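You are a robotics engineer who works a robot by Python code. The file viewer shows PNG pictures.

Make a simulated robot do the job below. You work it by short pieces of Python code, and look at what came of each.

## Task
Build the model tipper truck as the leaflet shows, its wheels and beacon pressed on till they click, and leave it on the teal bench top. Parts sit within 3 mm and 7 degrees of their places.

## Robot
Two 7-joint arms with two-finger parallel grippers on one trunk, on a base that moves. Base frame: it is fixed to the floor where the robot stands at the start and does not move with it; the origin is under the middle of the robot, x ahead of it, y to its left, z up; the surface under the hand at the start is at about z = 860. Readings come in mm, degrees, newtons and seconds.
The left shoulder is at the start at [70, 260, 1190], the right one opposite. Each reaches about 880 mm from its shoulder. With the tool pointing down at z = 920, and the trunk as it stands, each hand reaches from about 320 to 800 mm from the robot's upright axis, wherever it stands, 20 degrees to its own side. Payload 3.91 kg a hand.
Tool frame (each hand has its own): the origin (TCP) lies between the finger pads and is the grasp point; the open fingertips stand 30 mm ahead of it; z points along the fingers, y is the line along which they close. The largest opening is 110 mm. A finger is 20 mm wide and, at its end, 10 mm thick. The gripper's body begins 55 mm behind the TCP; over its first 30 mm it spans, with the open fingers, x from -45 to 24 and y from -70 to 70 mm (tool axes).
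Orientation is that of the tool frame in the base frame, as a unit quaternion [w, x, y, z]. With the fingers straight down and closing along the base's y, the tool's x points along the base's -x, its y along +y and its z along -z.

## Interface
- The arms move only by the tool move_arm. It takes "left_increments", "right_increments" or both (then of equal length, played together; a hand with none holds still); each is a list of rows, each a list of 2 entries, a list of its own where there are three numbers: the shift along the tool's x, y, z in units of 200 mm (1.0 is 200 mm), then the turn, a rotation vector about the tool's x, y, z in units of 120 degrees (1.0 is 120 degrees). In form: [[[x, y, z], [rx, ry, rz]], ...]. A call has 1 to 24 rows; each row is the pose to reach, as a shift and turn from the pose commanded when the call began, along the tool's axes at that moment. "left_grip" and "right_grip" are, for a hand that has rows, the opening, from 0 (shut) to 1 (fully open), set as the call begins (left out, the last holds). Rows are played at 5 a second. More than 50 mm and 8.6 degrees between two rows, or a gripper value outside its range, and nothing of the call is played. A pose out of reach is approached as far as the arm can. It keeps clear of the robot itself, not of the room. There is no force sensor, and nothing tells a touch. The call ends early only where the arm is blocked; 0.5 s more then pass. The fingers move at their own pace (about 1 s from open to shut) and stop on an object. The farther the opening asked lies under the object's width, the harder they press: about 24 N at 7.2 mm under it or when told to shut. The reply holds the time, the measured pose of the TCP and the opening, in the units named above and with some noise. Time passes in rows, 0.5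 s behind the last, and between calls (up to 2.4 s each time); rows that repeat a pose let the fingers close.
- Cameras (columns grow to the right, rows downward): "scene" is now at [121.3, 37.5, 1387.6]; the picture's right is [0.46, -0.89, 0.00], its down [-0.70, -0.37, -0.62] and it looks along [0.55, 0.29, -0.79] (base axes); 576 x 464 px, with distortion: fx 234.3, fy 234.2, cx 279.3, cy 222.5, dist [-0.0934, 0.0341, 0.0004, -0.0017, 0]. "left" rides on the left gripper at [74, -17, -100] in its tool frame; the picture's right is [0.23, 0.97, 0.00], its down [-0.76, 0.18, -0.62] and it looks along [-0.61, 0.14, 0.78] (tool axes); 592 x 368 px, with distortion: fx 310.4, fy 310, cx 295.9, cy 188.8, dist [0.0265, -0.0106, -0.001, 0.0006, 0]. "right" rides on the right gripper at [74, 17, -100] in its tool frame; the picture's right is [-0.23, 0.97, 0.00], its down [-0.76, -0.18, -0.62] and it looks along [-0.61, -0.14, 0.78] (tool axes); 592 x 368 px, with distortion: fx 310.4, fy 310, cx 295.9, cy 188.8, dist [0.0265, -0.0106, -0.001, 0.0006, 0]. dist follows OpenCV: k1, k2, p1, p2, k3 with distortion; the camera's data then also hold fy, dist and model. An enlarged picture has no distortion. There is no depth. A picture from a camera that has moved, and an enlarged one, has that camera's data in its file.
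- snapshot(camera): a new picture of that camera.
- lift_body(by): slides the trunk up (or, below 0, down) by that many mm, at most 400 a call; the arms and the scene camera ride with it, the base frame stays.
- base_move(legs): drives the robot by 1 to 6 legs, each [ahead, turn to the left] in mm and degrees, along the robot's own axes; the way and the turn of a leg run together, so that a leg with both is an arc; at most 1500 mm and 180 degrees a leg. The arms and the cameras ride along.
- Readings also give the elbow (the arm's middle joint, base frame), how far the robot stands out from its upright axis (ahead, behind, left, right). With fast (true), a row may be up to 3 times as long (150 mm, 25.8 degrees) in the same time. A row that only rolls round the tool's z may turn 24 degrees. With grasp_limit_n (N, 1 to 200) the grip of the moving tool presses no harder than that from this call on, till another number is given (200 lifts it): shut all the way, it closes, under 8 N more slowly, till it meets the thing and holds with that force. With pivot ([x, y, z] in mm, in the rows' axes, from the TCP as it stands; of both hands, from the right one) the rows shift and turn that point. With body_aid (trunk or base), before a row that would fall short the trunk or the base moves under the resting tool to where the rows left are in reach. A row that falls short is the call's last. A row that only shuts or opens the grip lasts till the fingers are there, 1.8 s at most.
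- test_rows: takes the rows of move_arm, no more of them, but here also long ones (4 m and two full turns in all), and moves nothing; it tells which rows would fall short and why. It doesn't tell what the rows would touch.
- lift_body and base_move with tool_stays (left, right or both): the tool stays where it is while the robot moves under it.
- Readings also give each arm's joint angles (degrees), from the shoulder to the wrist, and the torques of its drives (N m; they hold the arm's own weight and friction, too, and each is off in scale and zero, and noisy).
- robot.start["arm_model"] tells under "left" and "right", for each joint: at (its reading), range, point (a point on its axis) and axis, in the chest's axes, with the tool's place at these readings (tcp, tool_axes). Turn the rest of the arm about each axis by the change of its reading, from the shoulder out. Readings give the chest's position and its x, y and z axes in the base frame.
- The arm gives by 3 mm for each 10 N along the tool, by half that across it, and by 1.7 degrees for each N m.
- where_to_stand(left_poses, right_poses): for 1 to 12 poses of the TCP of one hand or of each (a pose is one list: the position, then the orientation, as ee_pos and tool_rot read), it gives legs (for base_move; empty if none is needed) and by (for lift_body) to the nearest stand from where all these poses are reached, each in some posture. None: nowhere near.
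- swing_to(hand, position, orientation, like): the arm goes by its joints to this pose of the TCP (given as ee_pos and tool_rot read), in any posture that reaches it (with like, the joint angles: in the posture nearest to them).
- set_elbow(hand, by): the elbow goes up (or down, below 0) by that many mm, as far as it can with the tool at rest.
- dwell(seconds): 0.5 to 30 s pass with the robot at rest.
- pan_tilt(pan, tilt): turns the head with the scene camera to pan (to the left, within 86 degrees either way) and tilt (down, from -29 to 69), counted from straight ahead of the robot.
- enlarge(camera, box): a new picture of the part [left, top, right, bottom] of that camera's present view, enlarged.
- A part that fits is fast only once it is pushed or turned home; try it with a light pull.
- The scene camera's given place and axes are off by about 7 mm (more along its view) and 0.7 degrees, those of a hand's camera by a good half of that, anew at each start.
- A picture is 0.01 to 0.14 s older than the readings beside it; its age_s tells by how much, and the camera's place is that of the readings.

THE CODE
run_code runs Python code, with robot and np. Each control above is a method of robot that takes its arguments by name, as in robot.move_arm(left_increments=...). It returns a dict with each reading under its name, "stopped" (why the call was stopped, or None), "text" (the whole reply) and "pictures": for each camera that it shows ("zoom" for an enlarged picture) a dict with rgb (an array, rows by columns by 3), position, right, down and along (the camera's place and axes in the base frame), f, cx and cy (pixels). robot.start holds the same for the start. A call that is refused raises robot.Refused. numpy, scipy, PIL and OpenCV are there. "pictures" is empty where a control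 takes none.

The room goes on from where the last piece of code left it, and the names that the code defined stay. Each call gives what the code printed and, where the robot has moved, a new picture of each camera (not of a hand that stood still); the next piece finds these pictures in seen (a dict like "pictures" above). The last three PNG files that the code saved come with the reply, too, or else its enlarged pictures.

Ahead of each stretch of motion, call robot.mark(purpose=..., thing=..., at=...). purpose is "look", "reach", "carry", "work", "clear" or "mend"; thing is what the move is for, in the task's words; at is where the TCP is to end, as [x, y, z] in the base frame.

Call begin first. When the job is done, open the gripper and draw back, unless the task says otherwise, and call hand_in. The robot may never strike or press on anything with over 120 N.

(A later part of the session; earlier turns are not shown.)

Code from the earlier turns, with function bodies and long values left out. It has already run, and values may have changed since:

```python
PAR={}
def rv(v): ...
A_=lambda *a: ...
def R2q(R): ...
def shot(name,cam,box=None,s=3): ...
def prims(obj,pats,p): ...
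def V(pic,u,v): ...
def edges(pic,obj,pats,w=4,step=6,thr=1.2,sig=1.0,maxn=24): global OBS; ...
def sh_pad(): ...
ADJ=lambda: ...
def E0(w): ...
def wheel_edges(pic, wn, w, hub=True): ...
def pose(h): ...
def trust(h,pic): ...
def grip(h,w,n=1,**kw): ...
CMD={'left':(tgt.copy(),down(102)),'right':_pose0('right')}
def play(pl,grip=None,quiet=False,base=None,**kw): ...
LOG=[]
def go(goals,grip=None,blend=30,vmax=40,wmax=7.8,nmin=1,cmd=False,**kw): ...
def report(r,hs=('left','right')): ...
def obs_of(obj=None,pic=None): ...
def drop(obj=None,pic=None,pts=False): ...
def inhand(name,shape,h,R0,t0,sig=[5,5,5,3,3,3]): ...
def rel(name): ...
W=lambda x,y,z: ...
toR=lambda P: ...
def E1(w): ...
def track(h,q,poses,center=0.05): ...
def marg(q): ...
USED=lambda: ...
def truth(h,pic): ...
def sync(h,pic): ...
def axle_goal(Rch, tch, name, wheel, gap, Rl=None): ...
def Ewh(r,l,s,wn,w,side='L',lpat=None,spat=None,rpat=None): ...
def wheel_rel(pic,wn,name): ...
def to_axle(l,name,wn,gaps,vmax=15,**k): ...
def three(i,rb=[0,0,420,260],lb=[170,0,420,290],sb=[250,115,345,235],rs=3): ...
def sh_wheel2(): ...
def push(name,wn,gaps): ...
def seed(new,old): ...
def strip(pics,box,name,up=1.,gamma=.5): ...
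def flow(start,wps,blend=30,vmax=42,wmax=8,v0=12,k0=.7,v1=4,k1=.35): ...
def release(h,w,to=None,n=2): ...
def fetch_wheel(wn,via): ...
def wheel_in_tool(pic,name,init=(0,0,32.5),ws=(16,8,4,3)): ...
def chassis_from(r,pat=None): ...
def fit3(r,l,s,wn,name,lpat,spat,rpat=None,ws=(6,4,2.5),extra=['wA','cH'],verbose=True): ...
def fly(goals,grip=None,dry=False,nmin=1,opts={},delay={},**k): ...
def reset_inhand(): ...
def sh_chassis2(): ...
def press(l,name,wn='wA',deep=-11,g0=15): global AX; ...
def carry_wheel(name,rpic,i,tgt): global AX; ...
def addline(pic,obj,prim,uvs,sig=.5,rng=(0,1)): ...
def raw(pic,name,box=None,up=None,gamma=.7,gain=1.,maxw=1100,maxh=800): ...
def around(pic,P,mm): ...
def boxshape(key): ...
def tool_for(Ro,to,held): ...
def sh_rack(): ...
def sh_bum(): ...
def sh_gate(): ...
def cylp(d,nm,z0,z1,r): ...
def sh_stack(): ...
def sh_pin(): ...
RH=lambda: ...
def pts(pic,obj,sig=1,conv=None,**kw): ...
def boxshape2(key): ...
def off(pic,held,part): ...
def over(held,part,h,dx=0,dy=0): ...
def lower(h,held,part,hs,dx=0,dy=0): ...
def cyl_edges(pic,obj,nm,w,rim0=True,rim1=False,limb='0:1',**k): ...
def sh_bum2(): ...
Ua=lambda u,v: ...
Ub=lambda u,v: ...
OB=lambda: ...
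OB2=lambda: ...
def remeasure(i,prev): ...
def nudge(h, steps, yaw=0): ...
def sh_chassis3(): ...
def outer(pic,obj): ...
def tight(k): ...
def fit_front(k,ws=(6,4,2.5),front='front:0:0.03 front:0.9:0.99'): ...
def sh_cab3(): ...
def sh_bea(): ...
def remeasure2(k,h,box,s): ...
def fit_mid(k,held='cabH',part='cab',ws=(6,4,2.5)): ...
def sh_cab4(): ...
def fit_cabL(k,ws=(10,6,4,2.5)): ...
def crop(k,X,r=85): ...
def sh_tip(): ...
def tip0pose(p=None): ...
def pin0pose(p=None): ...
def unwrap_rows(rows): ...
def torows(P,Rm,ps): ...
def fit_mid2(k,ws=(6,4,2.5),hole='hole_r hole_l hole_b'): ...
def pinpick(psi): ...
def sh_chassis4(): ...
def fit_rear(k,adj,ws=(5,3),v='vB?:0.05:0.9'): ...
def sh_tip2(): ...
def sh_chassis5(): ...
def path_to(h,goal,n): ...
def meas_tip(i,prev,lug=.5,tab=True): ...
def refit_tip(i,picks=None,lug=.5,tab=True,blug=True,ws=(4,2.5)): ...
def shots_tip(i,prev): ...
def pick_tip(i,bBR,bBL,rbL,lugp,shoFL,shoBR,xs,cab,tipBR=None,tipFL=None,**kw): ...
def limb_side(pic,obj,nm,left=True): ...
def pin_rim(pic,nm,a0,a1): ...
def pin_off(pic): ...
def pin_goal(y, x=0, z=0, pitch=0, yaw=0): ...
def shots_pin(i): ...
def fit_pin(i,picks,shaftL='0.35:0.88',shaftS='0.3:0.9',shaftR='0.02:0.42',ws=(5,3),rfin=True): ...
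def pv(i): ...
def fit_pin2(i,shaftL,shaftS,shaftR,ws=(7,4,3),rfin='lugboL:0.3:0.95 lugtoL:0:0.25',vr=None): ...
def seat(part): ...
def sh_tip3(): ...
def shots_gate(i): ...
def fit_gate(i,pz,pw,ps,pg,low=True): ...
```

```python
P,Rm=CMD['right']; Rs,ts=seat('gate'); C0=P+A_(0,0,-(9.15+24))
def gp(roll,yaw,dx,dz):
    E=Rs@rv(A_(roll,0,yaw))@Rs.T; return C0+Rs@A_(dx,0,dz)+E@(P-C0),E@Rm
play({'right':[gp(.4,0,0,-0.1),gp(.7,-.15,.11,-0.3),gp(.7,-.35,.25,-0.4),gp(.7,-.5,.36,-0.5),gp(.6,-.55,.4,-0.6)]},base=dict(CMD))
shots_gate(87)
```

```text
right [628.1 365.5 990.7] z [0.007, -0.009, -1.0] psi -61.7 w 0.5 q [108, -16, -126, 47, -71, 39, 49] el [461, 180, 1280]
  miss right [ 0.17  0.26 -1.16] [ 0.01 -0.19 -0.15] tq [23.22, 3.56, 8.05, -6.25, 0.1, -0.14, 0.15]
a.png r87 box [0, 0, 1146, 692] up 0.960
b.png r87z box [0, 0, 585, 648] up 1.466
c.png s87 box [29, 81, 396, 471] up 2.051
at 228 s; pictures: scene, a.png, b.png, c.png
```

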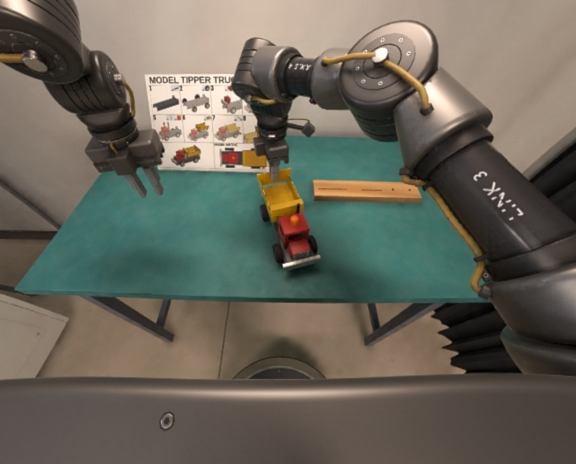

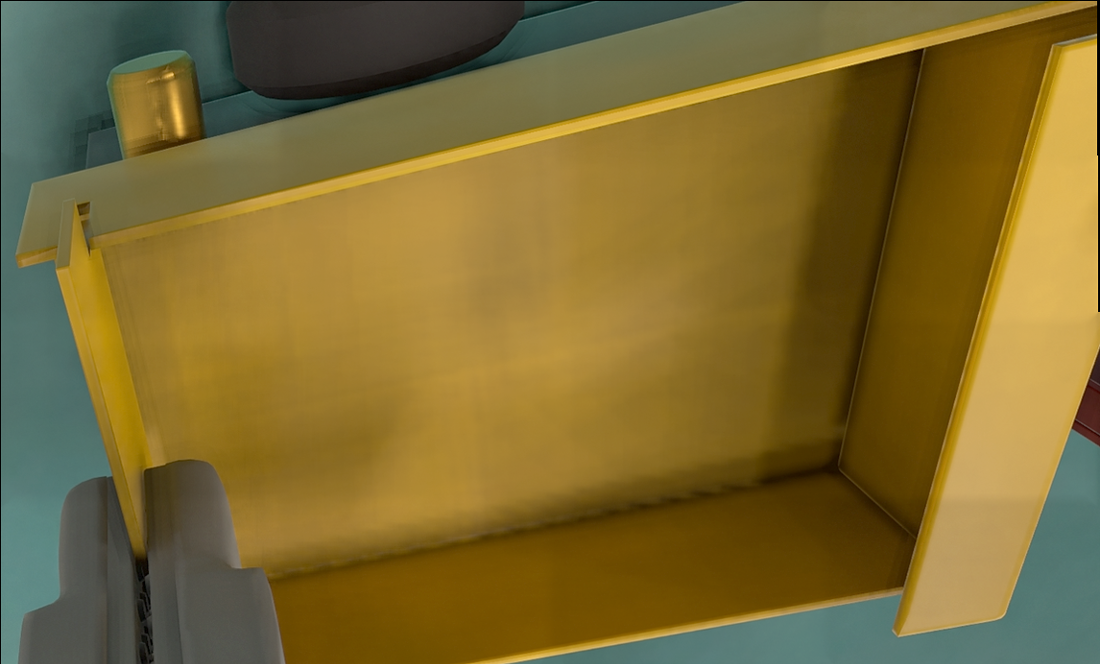

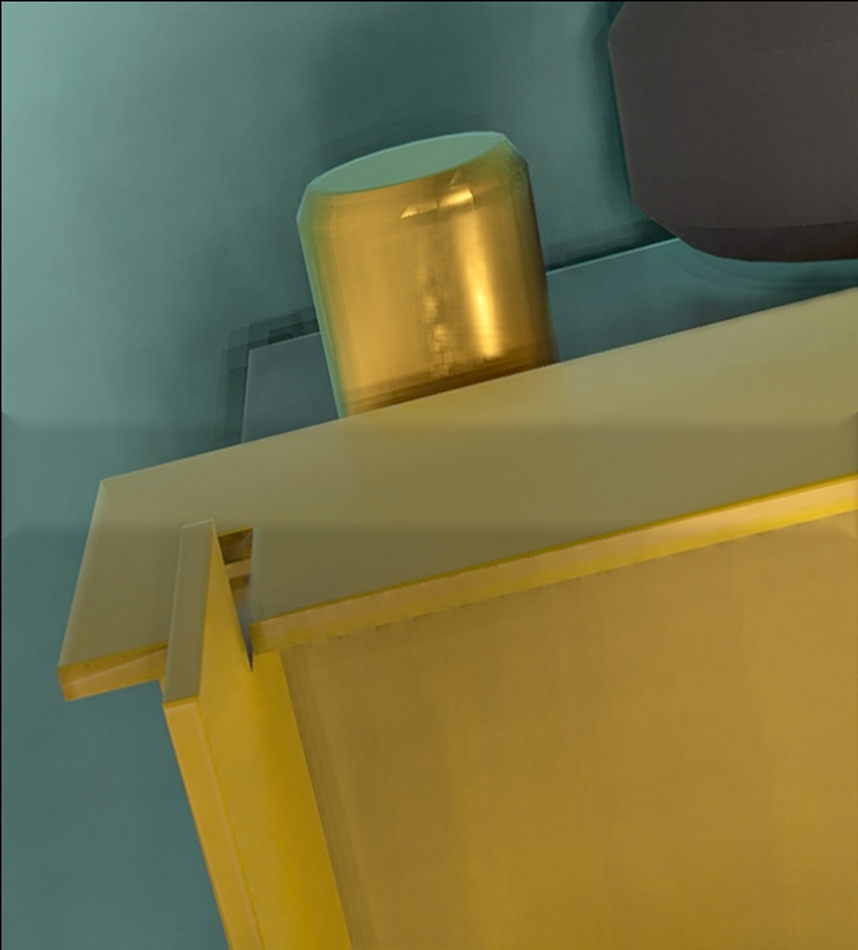

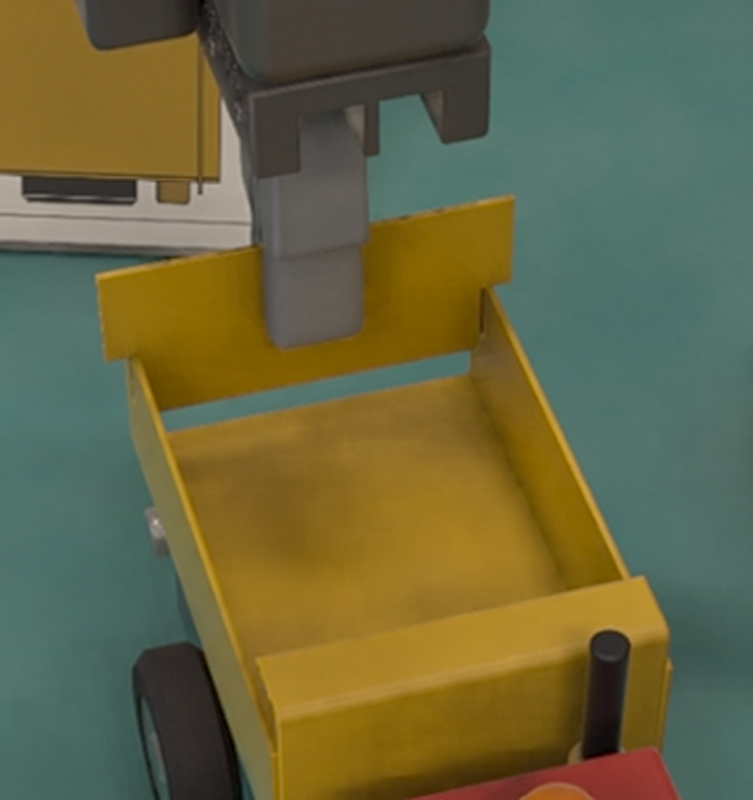

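```python
d=fit_gate(87,dict(rtL=(58,668),irtL=(66,701),sbFL=(253,529),stFL=(250,625),istFL=(257,656)),dict(liprL=(1054,46),liprR=(896,636),lipfR=(1005,615),ifbR=(838,467)),dict(liprR=(257,659),liprL=(643,576),ftL=(673,663)),dict(tFR=(97,275),tFL=(514,198),sFR=(106,362),sFL=(511,282)))
```

```text
gate off seat: fwd -0.31 left -0.53 up 15.12 | roll 0.81 pitch 0.23 yaw -0.37
ears [array([-0.15, -0.19, 15.71]), array([-0.68, -0.18, 14.54])] [-0.08  2.92 -0.62  0.17  0.18 -0.43] [ 0.2  -0.03  9.13  0.14  0.15  0.  ]
a.png r87z box [0, 250, 400, 648] up 1.759
b.png s87 box [34, 134, 396, 471] up 2.077
at 228 s; pictures: a.png, b.png
```

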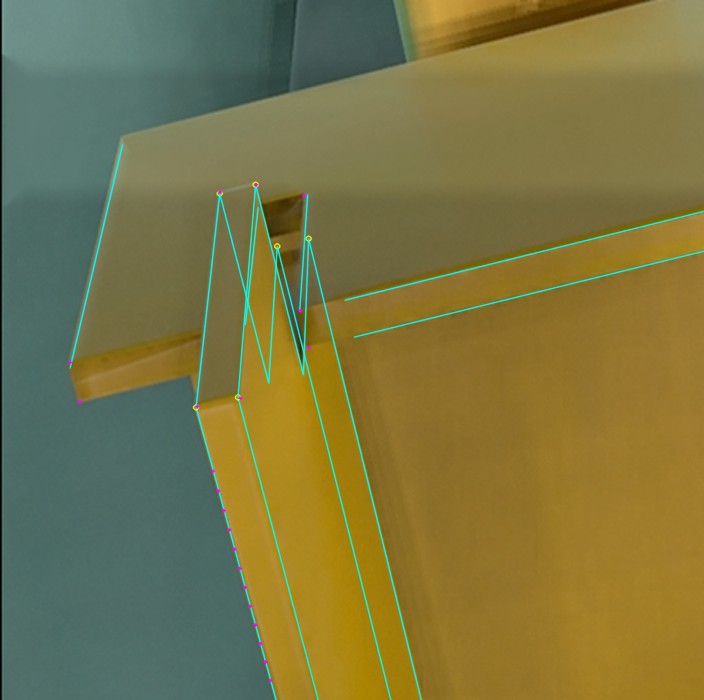

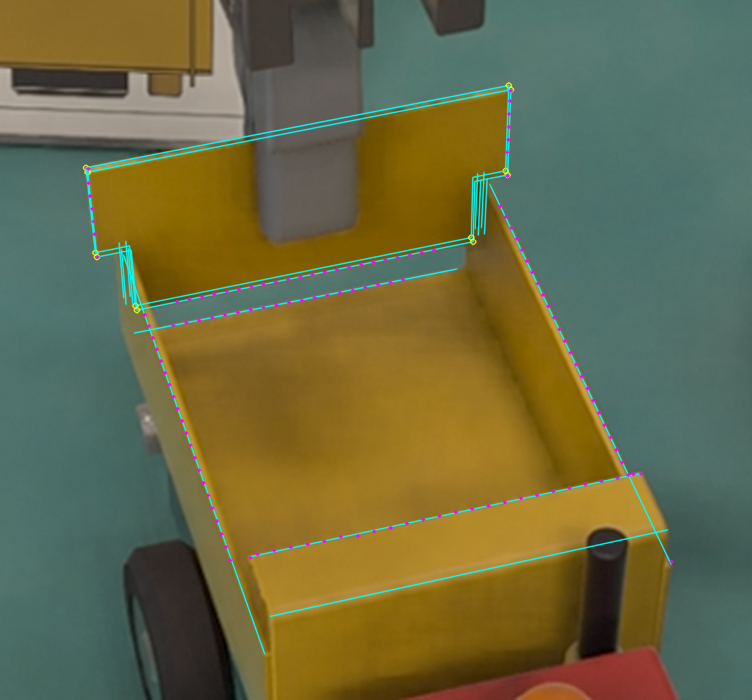

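```python
P,Rm=CMD['right']; C0=P+A_(0,0,-(9.15+24))
play({'right':[gp(0,0,0,-1.2),gp(-.15,.08,.1,-2.8),gp(-.35,.15,.2,-4.8),gp(-.55,.2,.25,-7),gp(-.7,.22,.25,-9.2),gp(-.7,.22,.25,-11.2),gp(-.7,.22,.25,-12.8),gp(-.7,.22,.25,-14),gp(-.7,.22,.25,-14.9)]},base=dict(CMD))
shots_gate(88)
```

```text
right [626.9 365.7 977.7] z [0.004, 0.002, -1.0] psi -61.3 w 0.5 q [106, -15, -124, 48, -70, 37, 50] el [465, 176, 1276]
  miss right [-1.02  0.93  0.74] [ 0.03 -0.37 -0.02] tq [21.28, 2.83, 7.79, -5.25, -0.19, 0.06, 0.16]
a.png r88 box [0, 0, 1146, 692] up 0.960
b.png r88z box [0, 0, 585, 648] up 1.466
c.png s88 box [29, 81, 396, 471] up 2.051
at 230 s; pictures: scene, right, a.png, b.png, c.png
```

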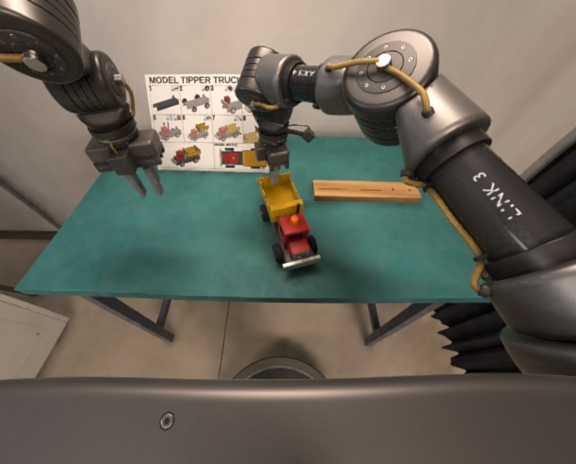

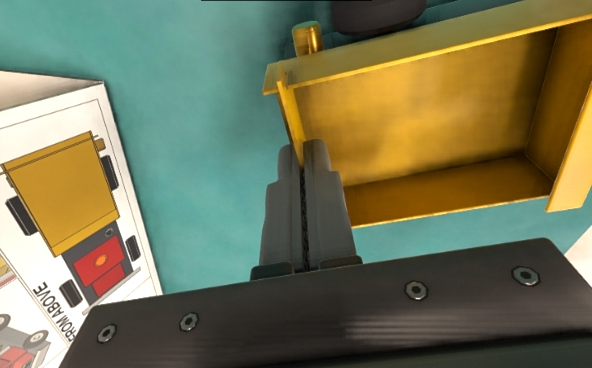

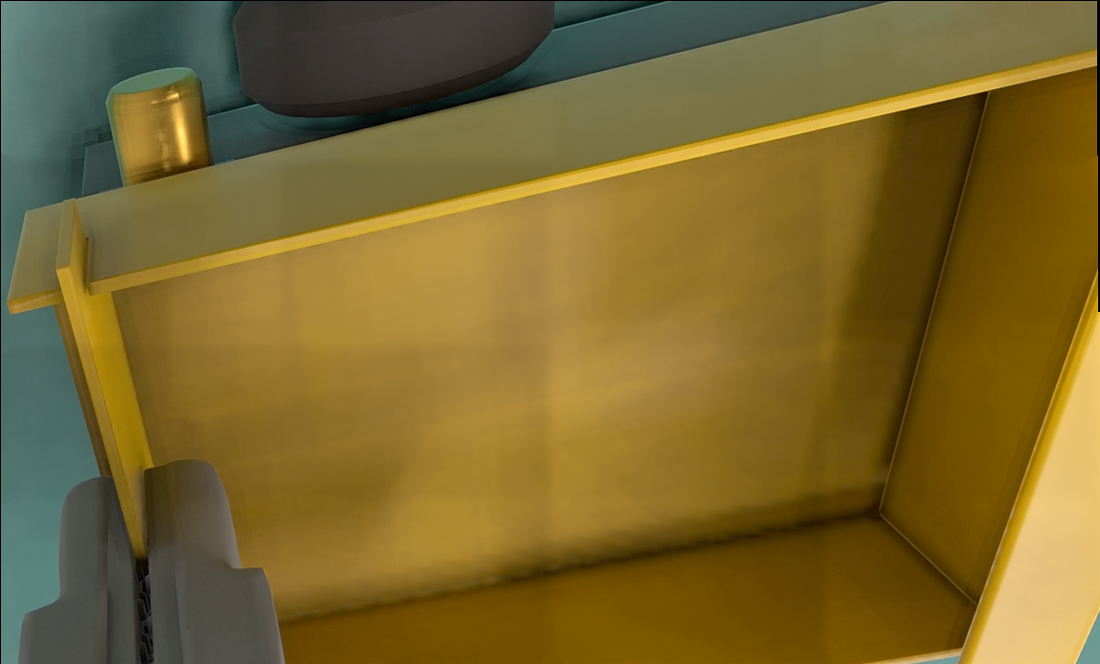

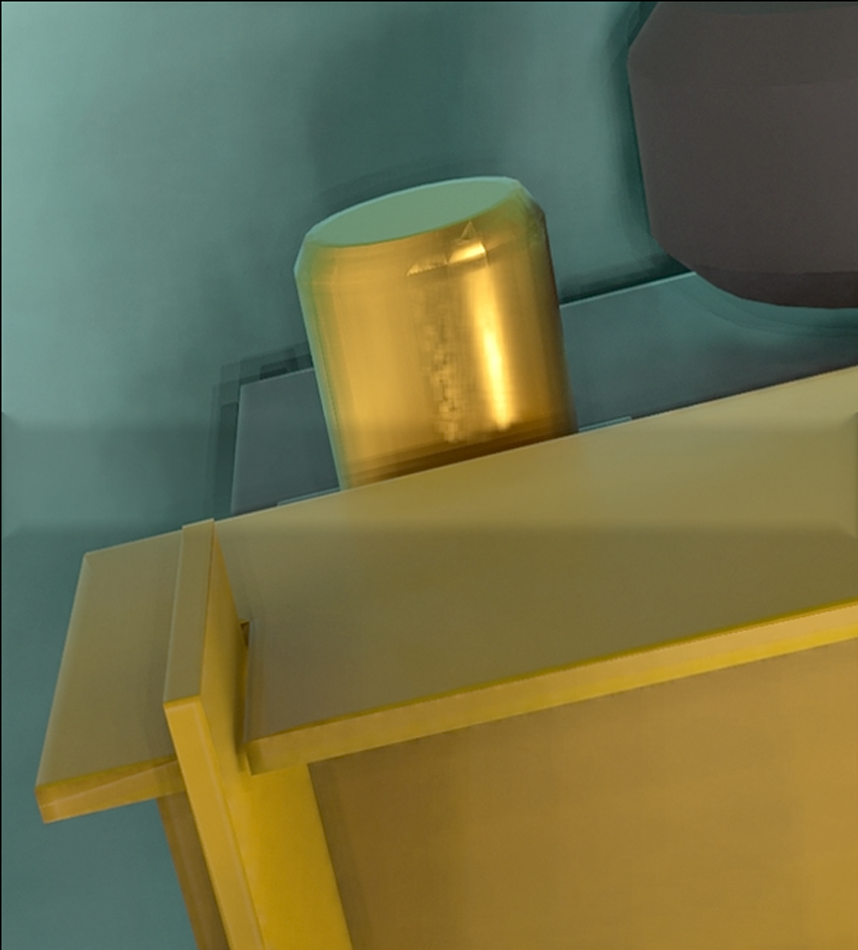

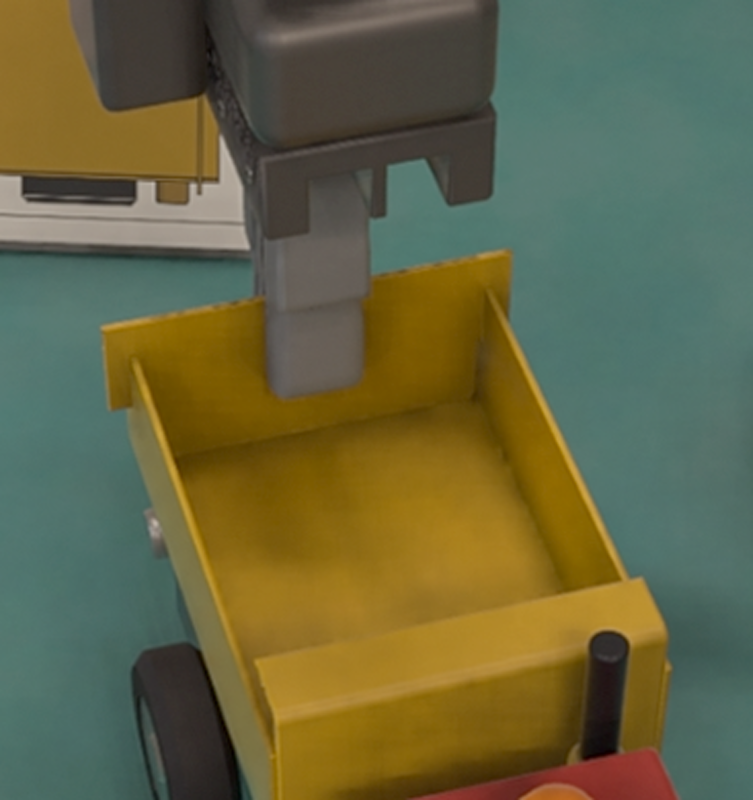

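```python
print(CMD)
print(PAR['tr'])
print(W(470,-270,1080))
```

```text
{'left': (array([ 427.52,  581.87, 1080.  ]), array([[ 0.92,  0.39, -0.  ],
       [ 0.39, -0.92,  0.  ],
       [ 0.  ,  0.  , -1.  ]])), 'right': (array([627.92, 364.77, 976.96]), array([[ 0.48, -0.88, -0.  ],
       [-0.88, -0.48,  0.  ],
       [-0.  ,  0.  , -1.  ]]))}
[525.68 308.15 208.77]
[ 546.7    55.19 1080.  ]
at 230 s; pictures: none, as the robot has not moved
```

```python
P,R=CMD['right']
robot.mark(purpose='clear',thing='tailgate',at=[float(P[0]),float(P[1]),float(P[2]+75)])
r=release('right',24,to=(P+A_(0,0,0.4),R),n=1)
print(r['right_gripper_width'] if 'right_gripper_width' in r else [k for k in r if 'right' in k])
```

```text
right [627.6 367.3 976.7] z [-0.005, -0.001, -1.0] psi -61.2 w 24.4 q [106, -16, -125, 47, -70, 38, 49] el [466, 178, 1270]
  miss right [-0.32  2.53 -0.66] [-0.19  0.16  0.14] tq [24.08, 3.53, 7.59, -5.72, 0.02, 0.0, 0.15]
['right_ee_pos', 'right_tool_rot', 'right_grip_width', 'right_joint angles', 'right_joint torques', 'right_elbow', "right joints allow a turn about the tool's z of"]
at 231 s; pictures: scene, right
```

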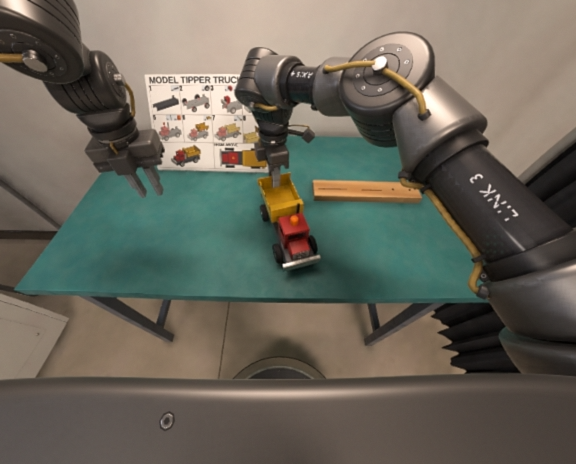

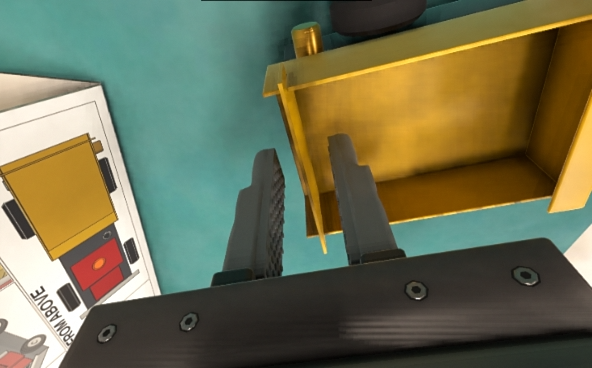

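```python
P,R=CMD['right']
E=A_(600,190,1090)
robot.mark(purpose='clear',thing='tailgate',at=[float(v) for v in E])
pl=fly({'right':[(P+A_(0,0,75),R),(E,R)]},dry=True)
for p,_ in pl['right']: print(p.round(1))
```

```text
11 rows: every row is in reach
[627.9 364.8 994.3]
[ 627.9  364.5 1027.4]
[ 624.1  340.6 1057.3]
[ 617.7  300.9 1066.1]
[ 612.1  265.5 1073.7]
[ 608.1  240.4 1079.1]
[ 605.2  222.5 1083. ]
[ 603.2  209.9 1085.7]
[ 601.7  200.9 1087.7]
[ 600.7  194.5 1089. ]
[ 600.  190. 1090.]
at 231 s; pictures: scene
```

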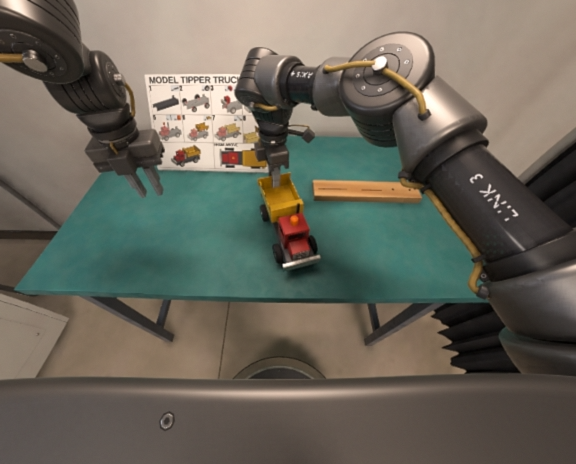

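```python
r=fly({'right':[(P+A_(0,0,75),R),(E,R)]},grip={'right':80})
shot('s89','scene',[245,160,345,275],6); raw('s89','a.png')
shot('r89','right'); raw('r89','b.png')
```

```text
11 rows: every row is in reach
right [ 598.7  190.  1089.9] z [0.001, 0.002, -1.0] psi -61.3 w 80.0 q [125, 15, -118, 92, -70, 33, 58] el [475, -22, 1392]
  miss right [-1.3  0.  -0.1] [-0.01 -0.21 -0.02] tq [20.42, 0.57, 9.86, -5.47, -0.22, -0.01, 0.13]
a.png s89 box [0, 0, 614, 699] up 1.144
b.png r89 box [0, 0, 1751, 1096] up 0.628
at 233 s; pictures: scene, right, a.png, b.png
```

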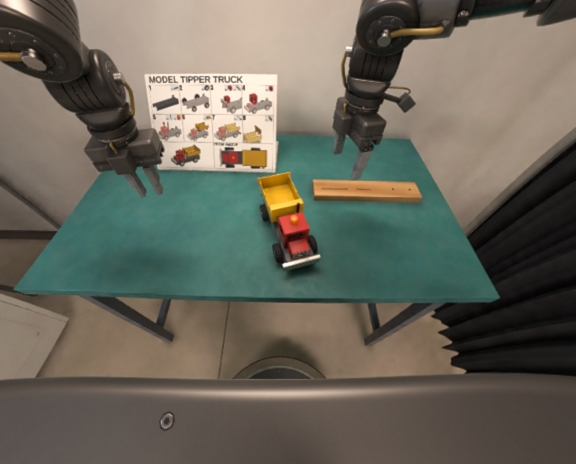

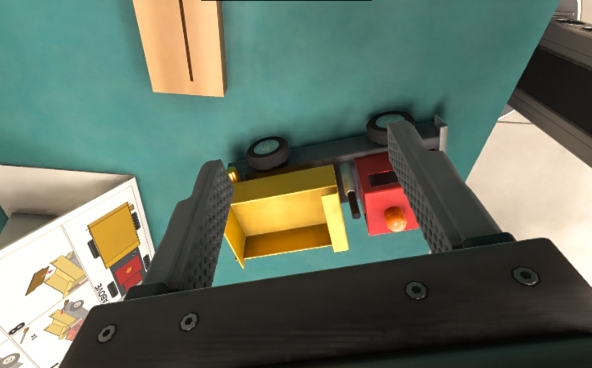

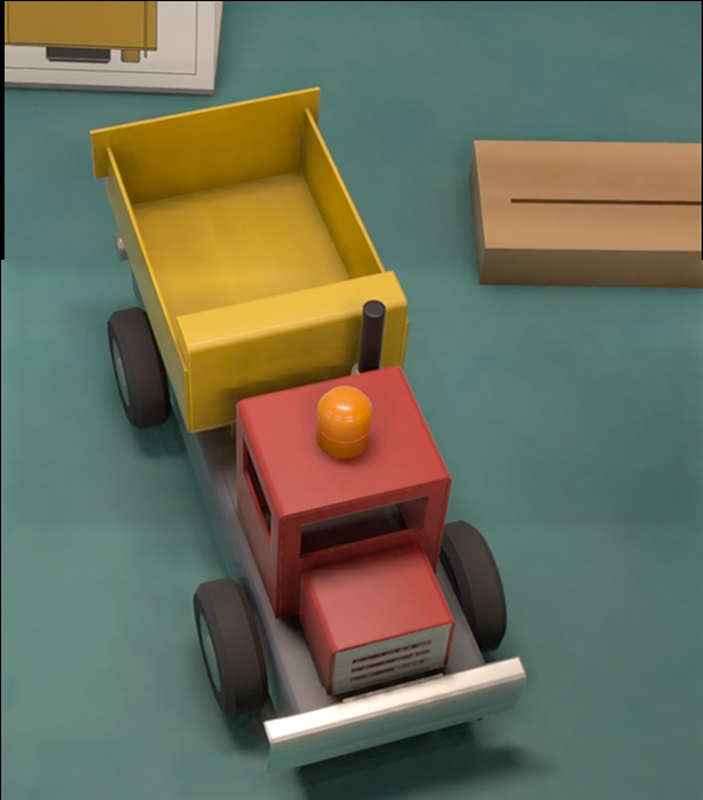

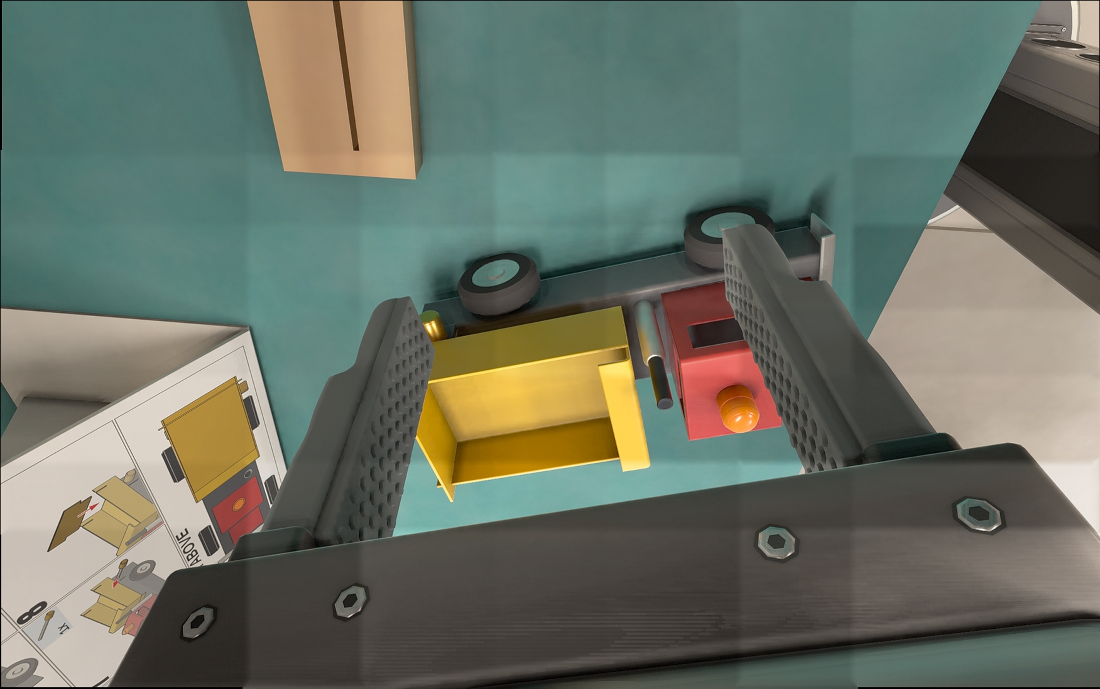

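```python
shot('s90','scene',[155,138,280,175],6); raw('s90','a.png')
shot('s91','scene',[140,68,285,175],6); raw('s91','b.png',maxw=1300,maxh=1000)
shot('s92','scene',[250,165,305,225],6); raw('s92','c.png')
```

```text
a.png s90 box [0, 0, 775, 479] up 1.419
b.png s91 box [0, 0, 938, 693] up 1.386
c.png s92 box [0, 0, 584, 467] up 1.713
at 233 s; pictures: a.png, b.png, c.png
```

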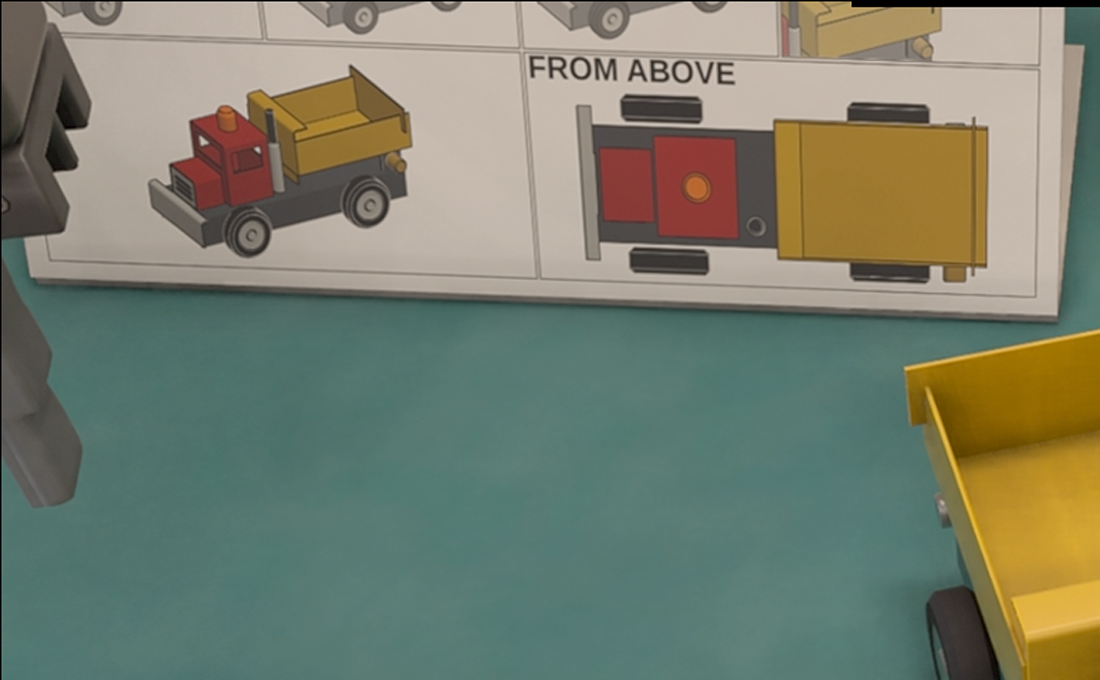

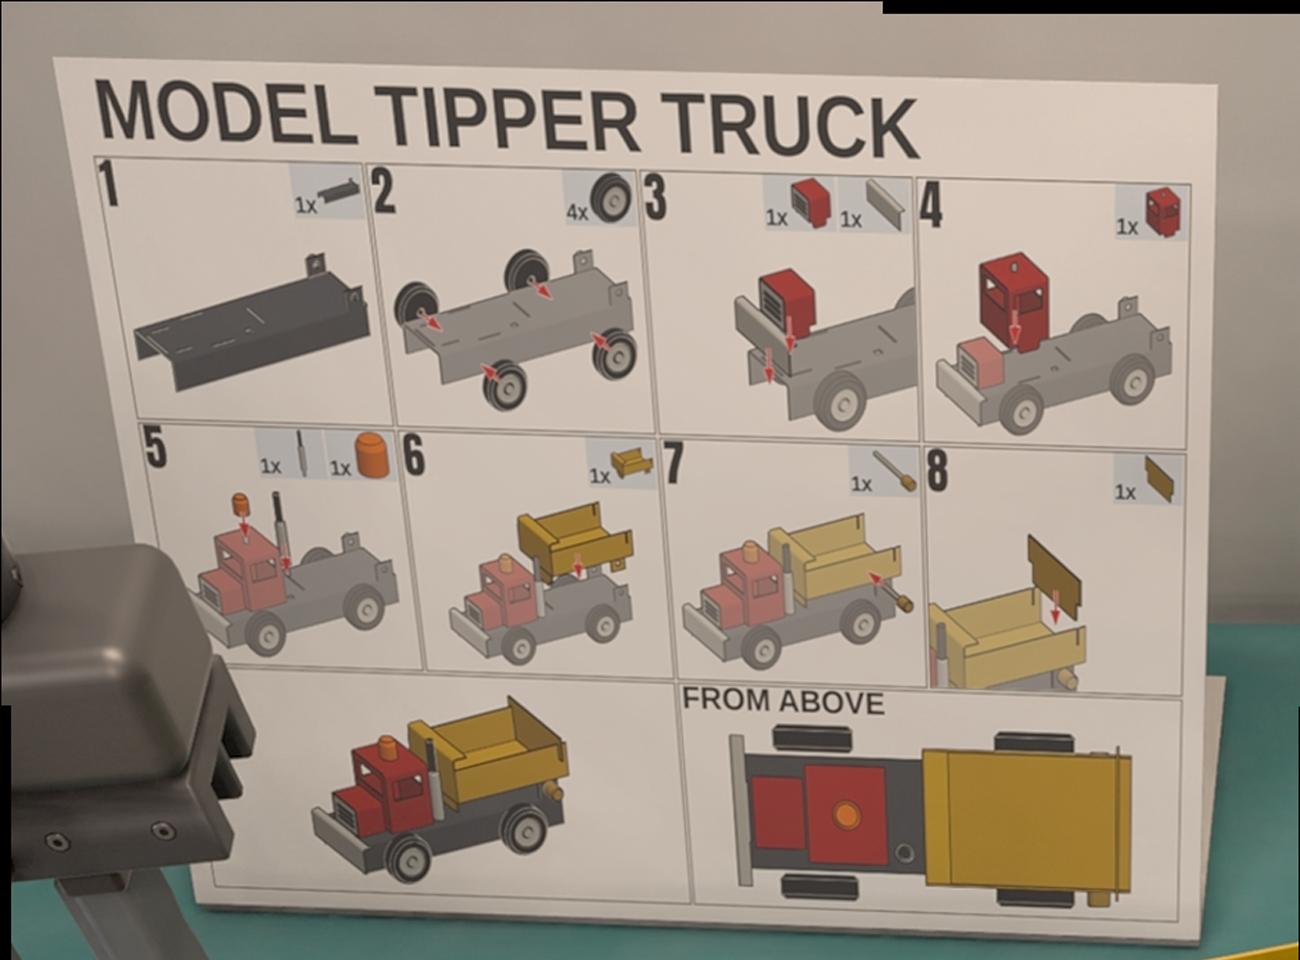

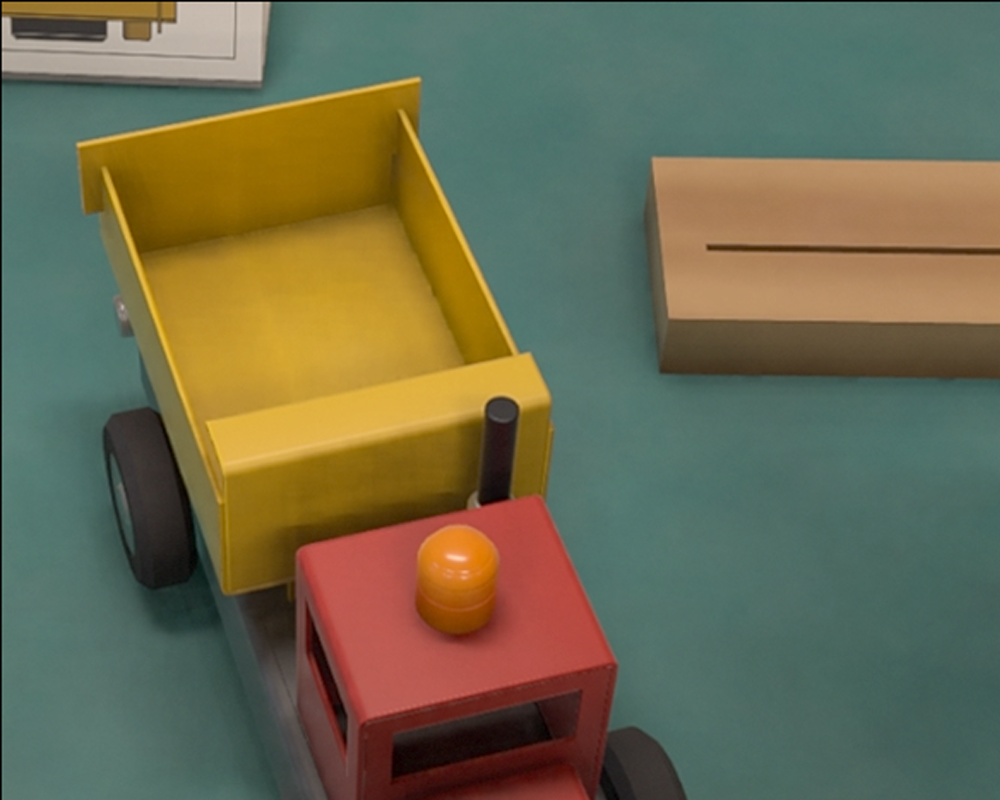

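Request:
hand_in()

```text
Handed in.
```

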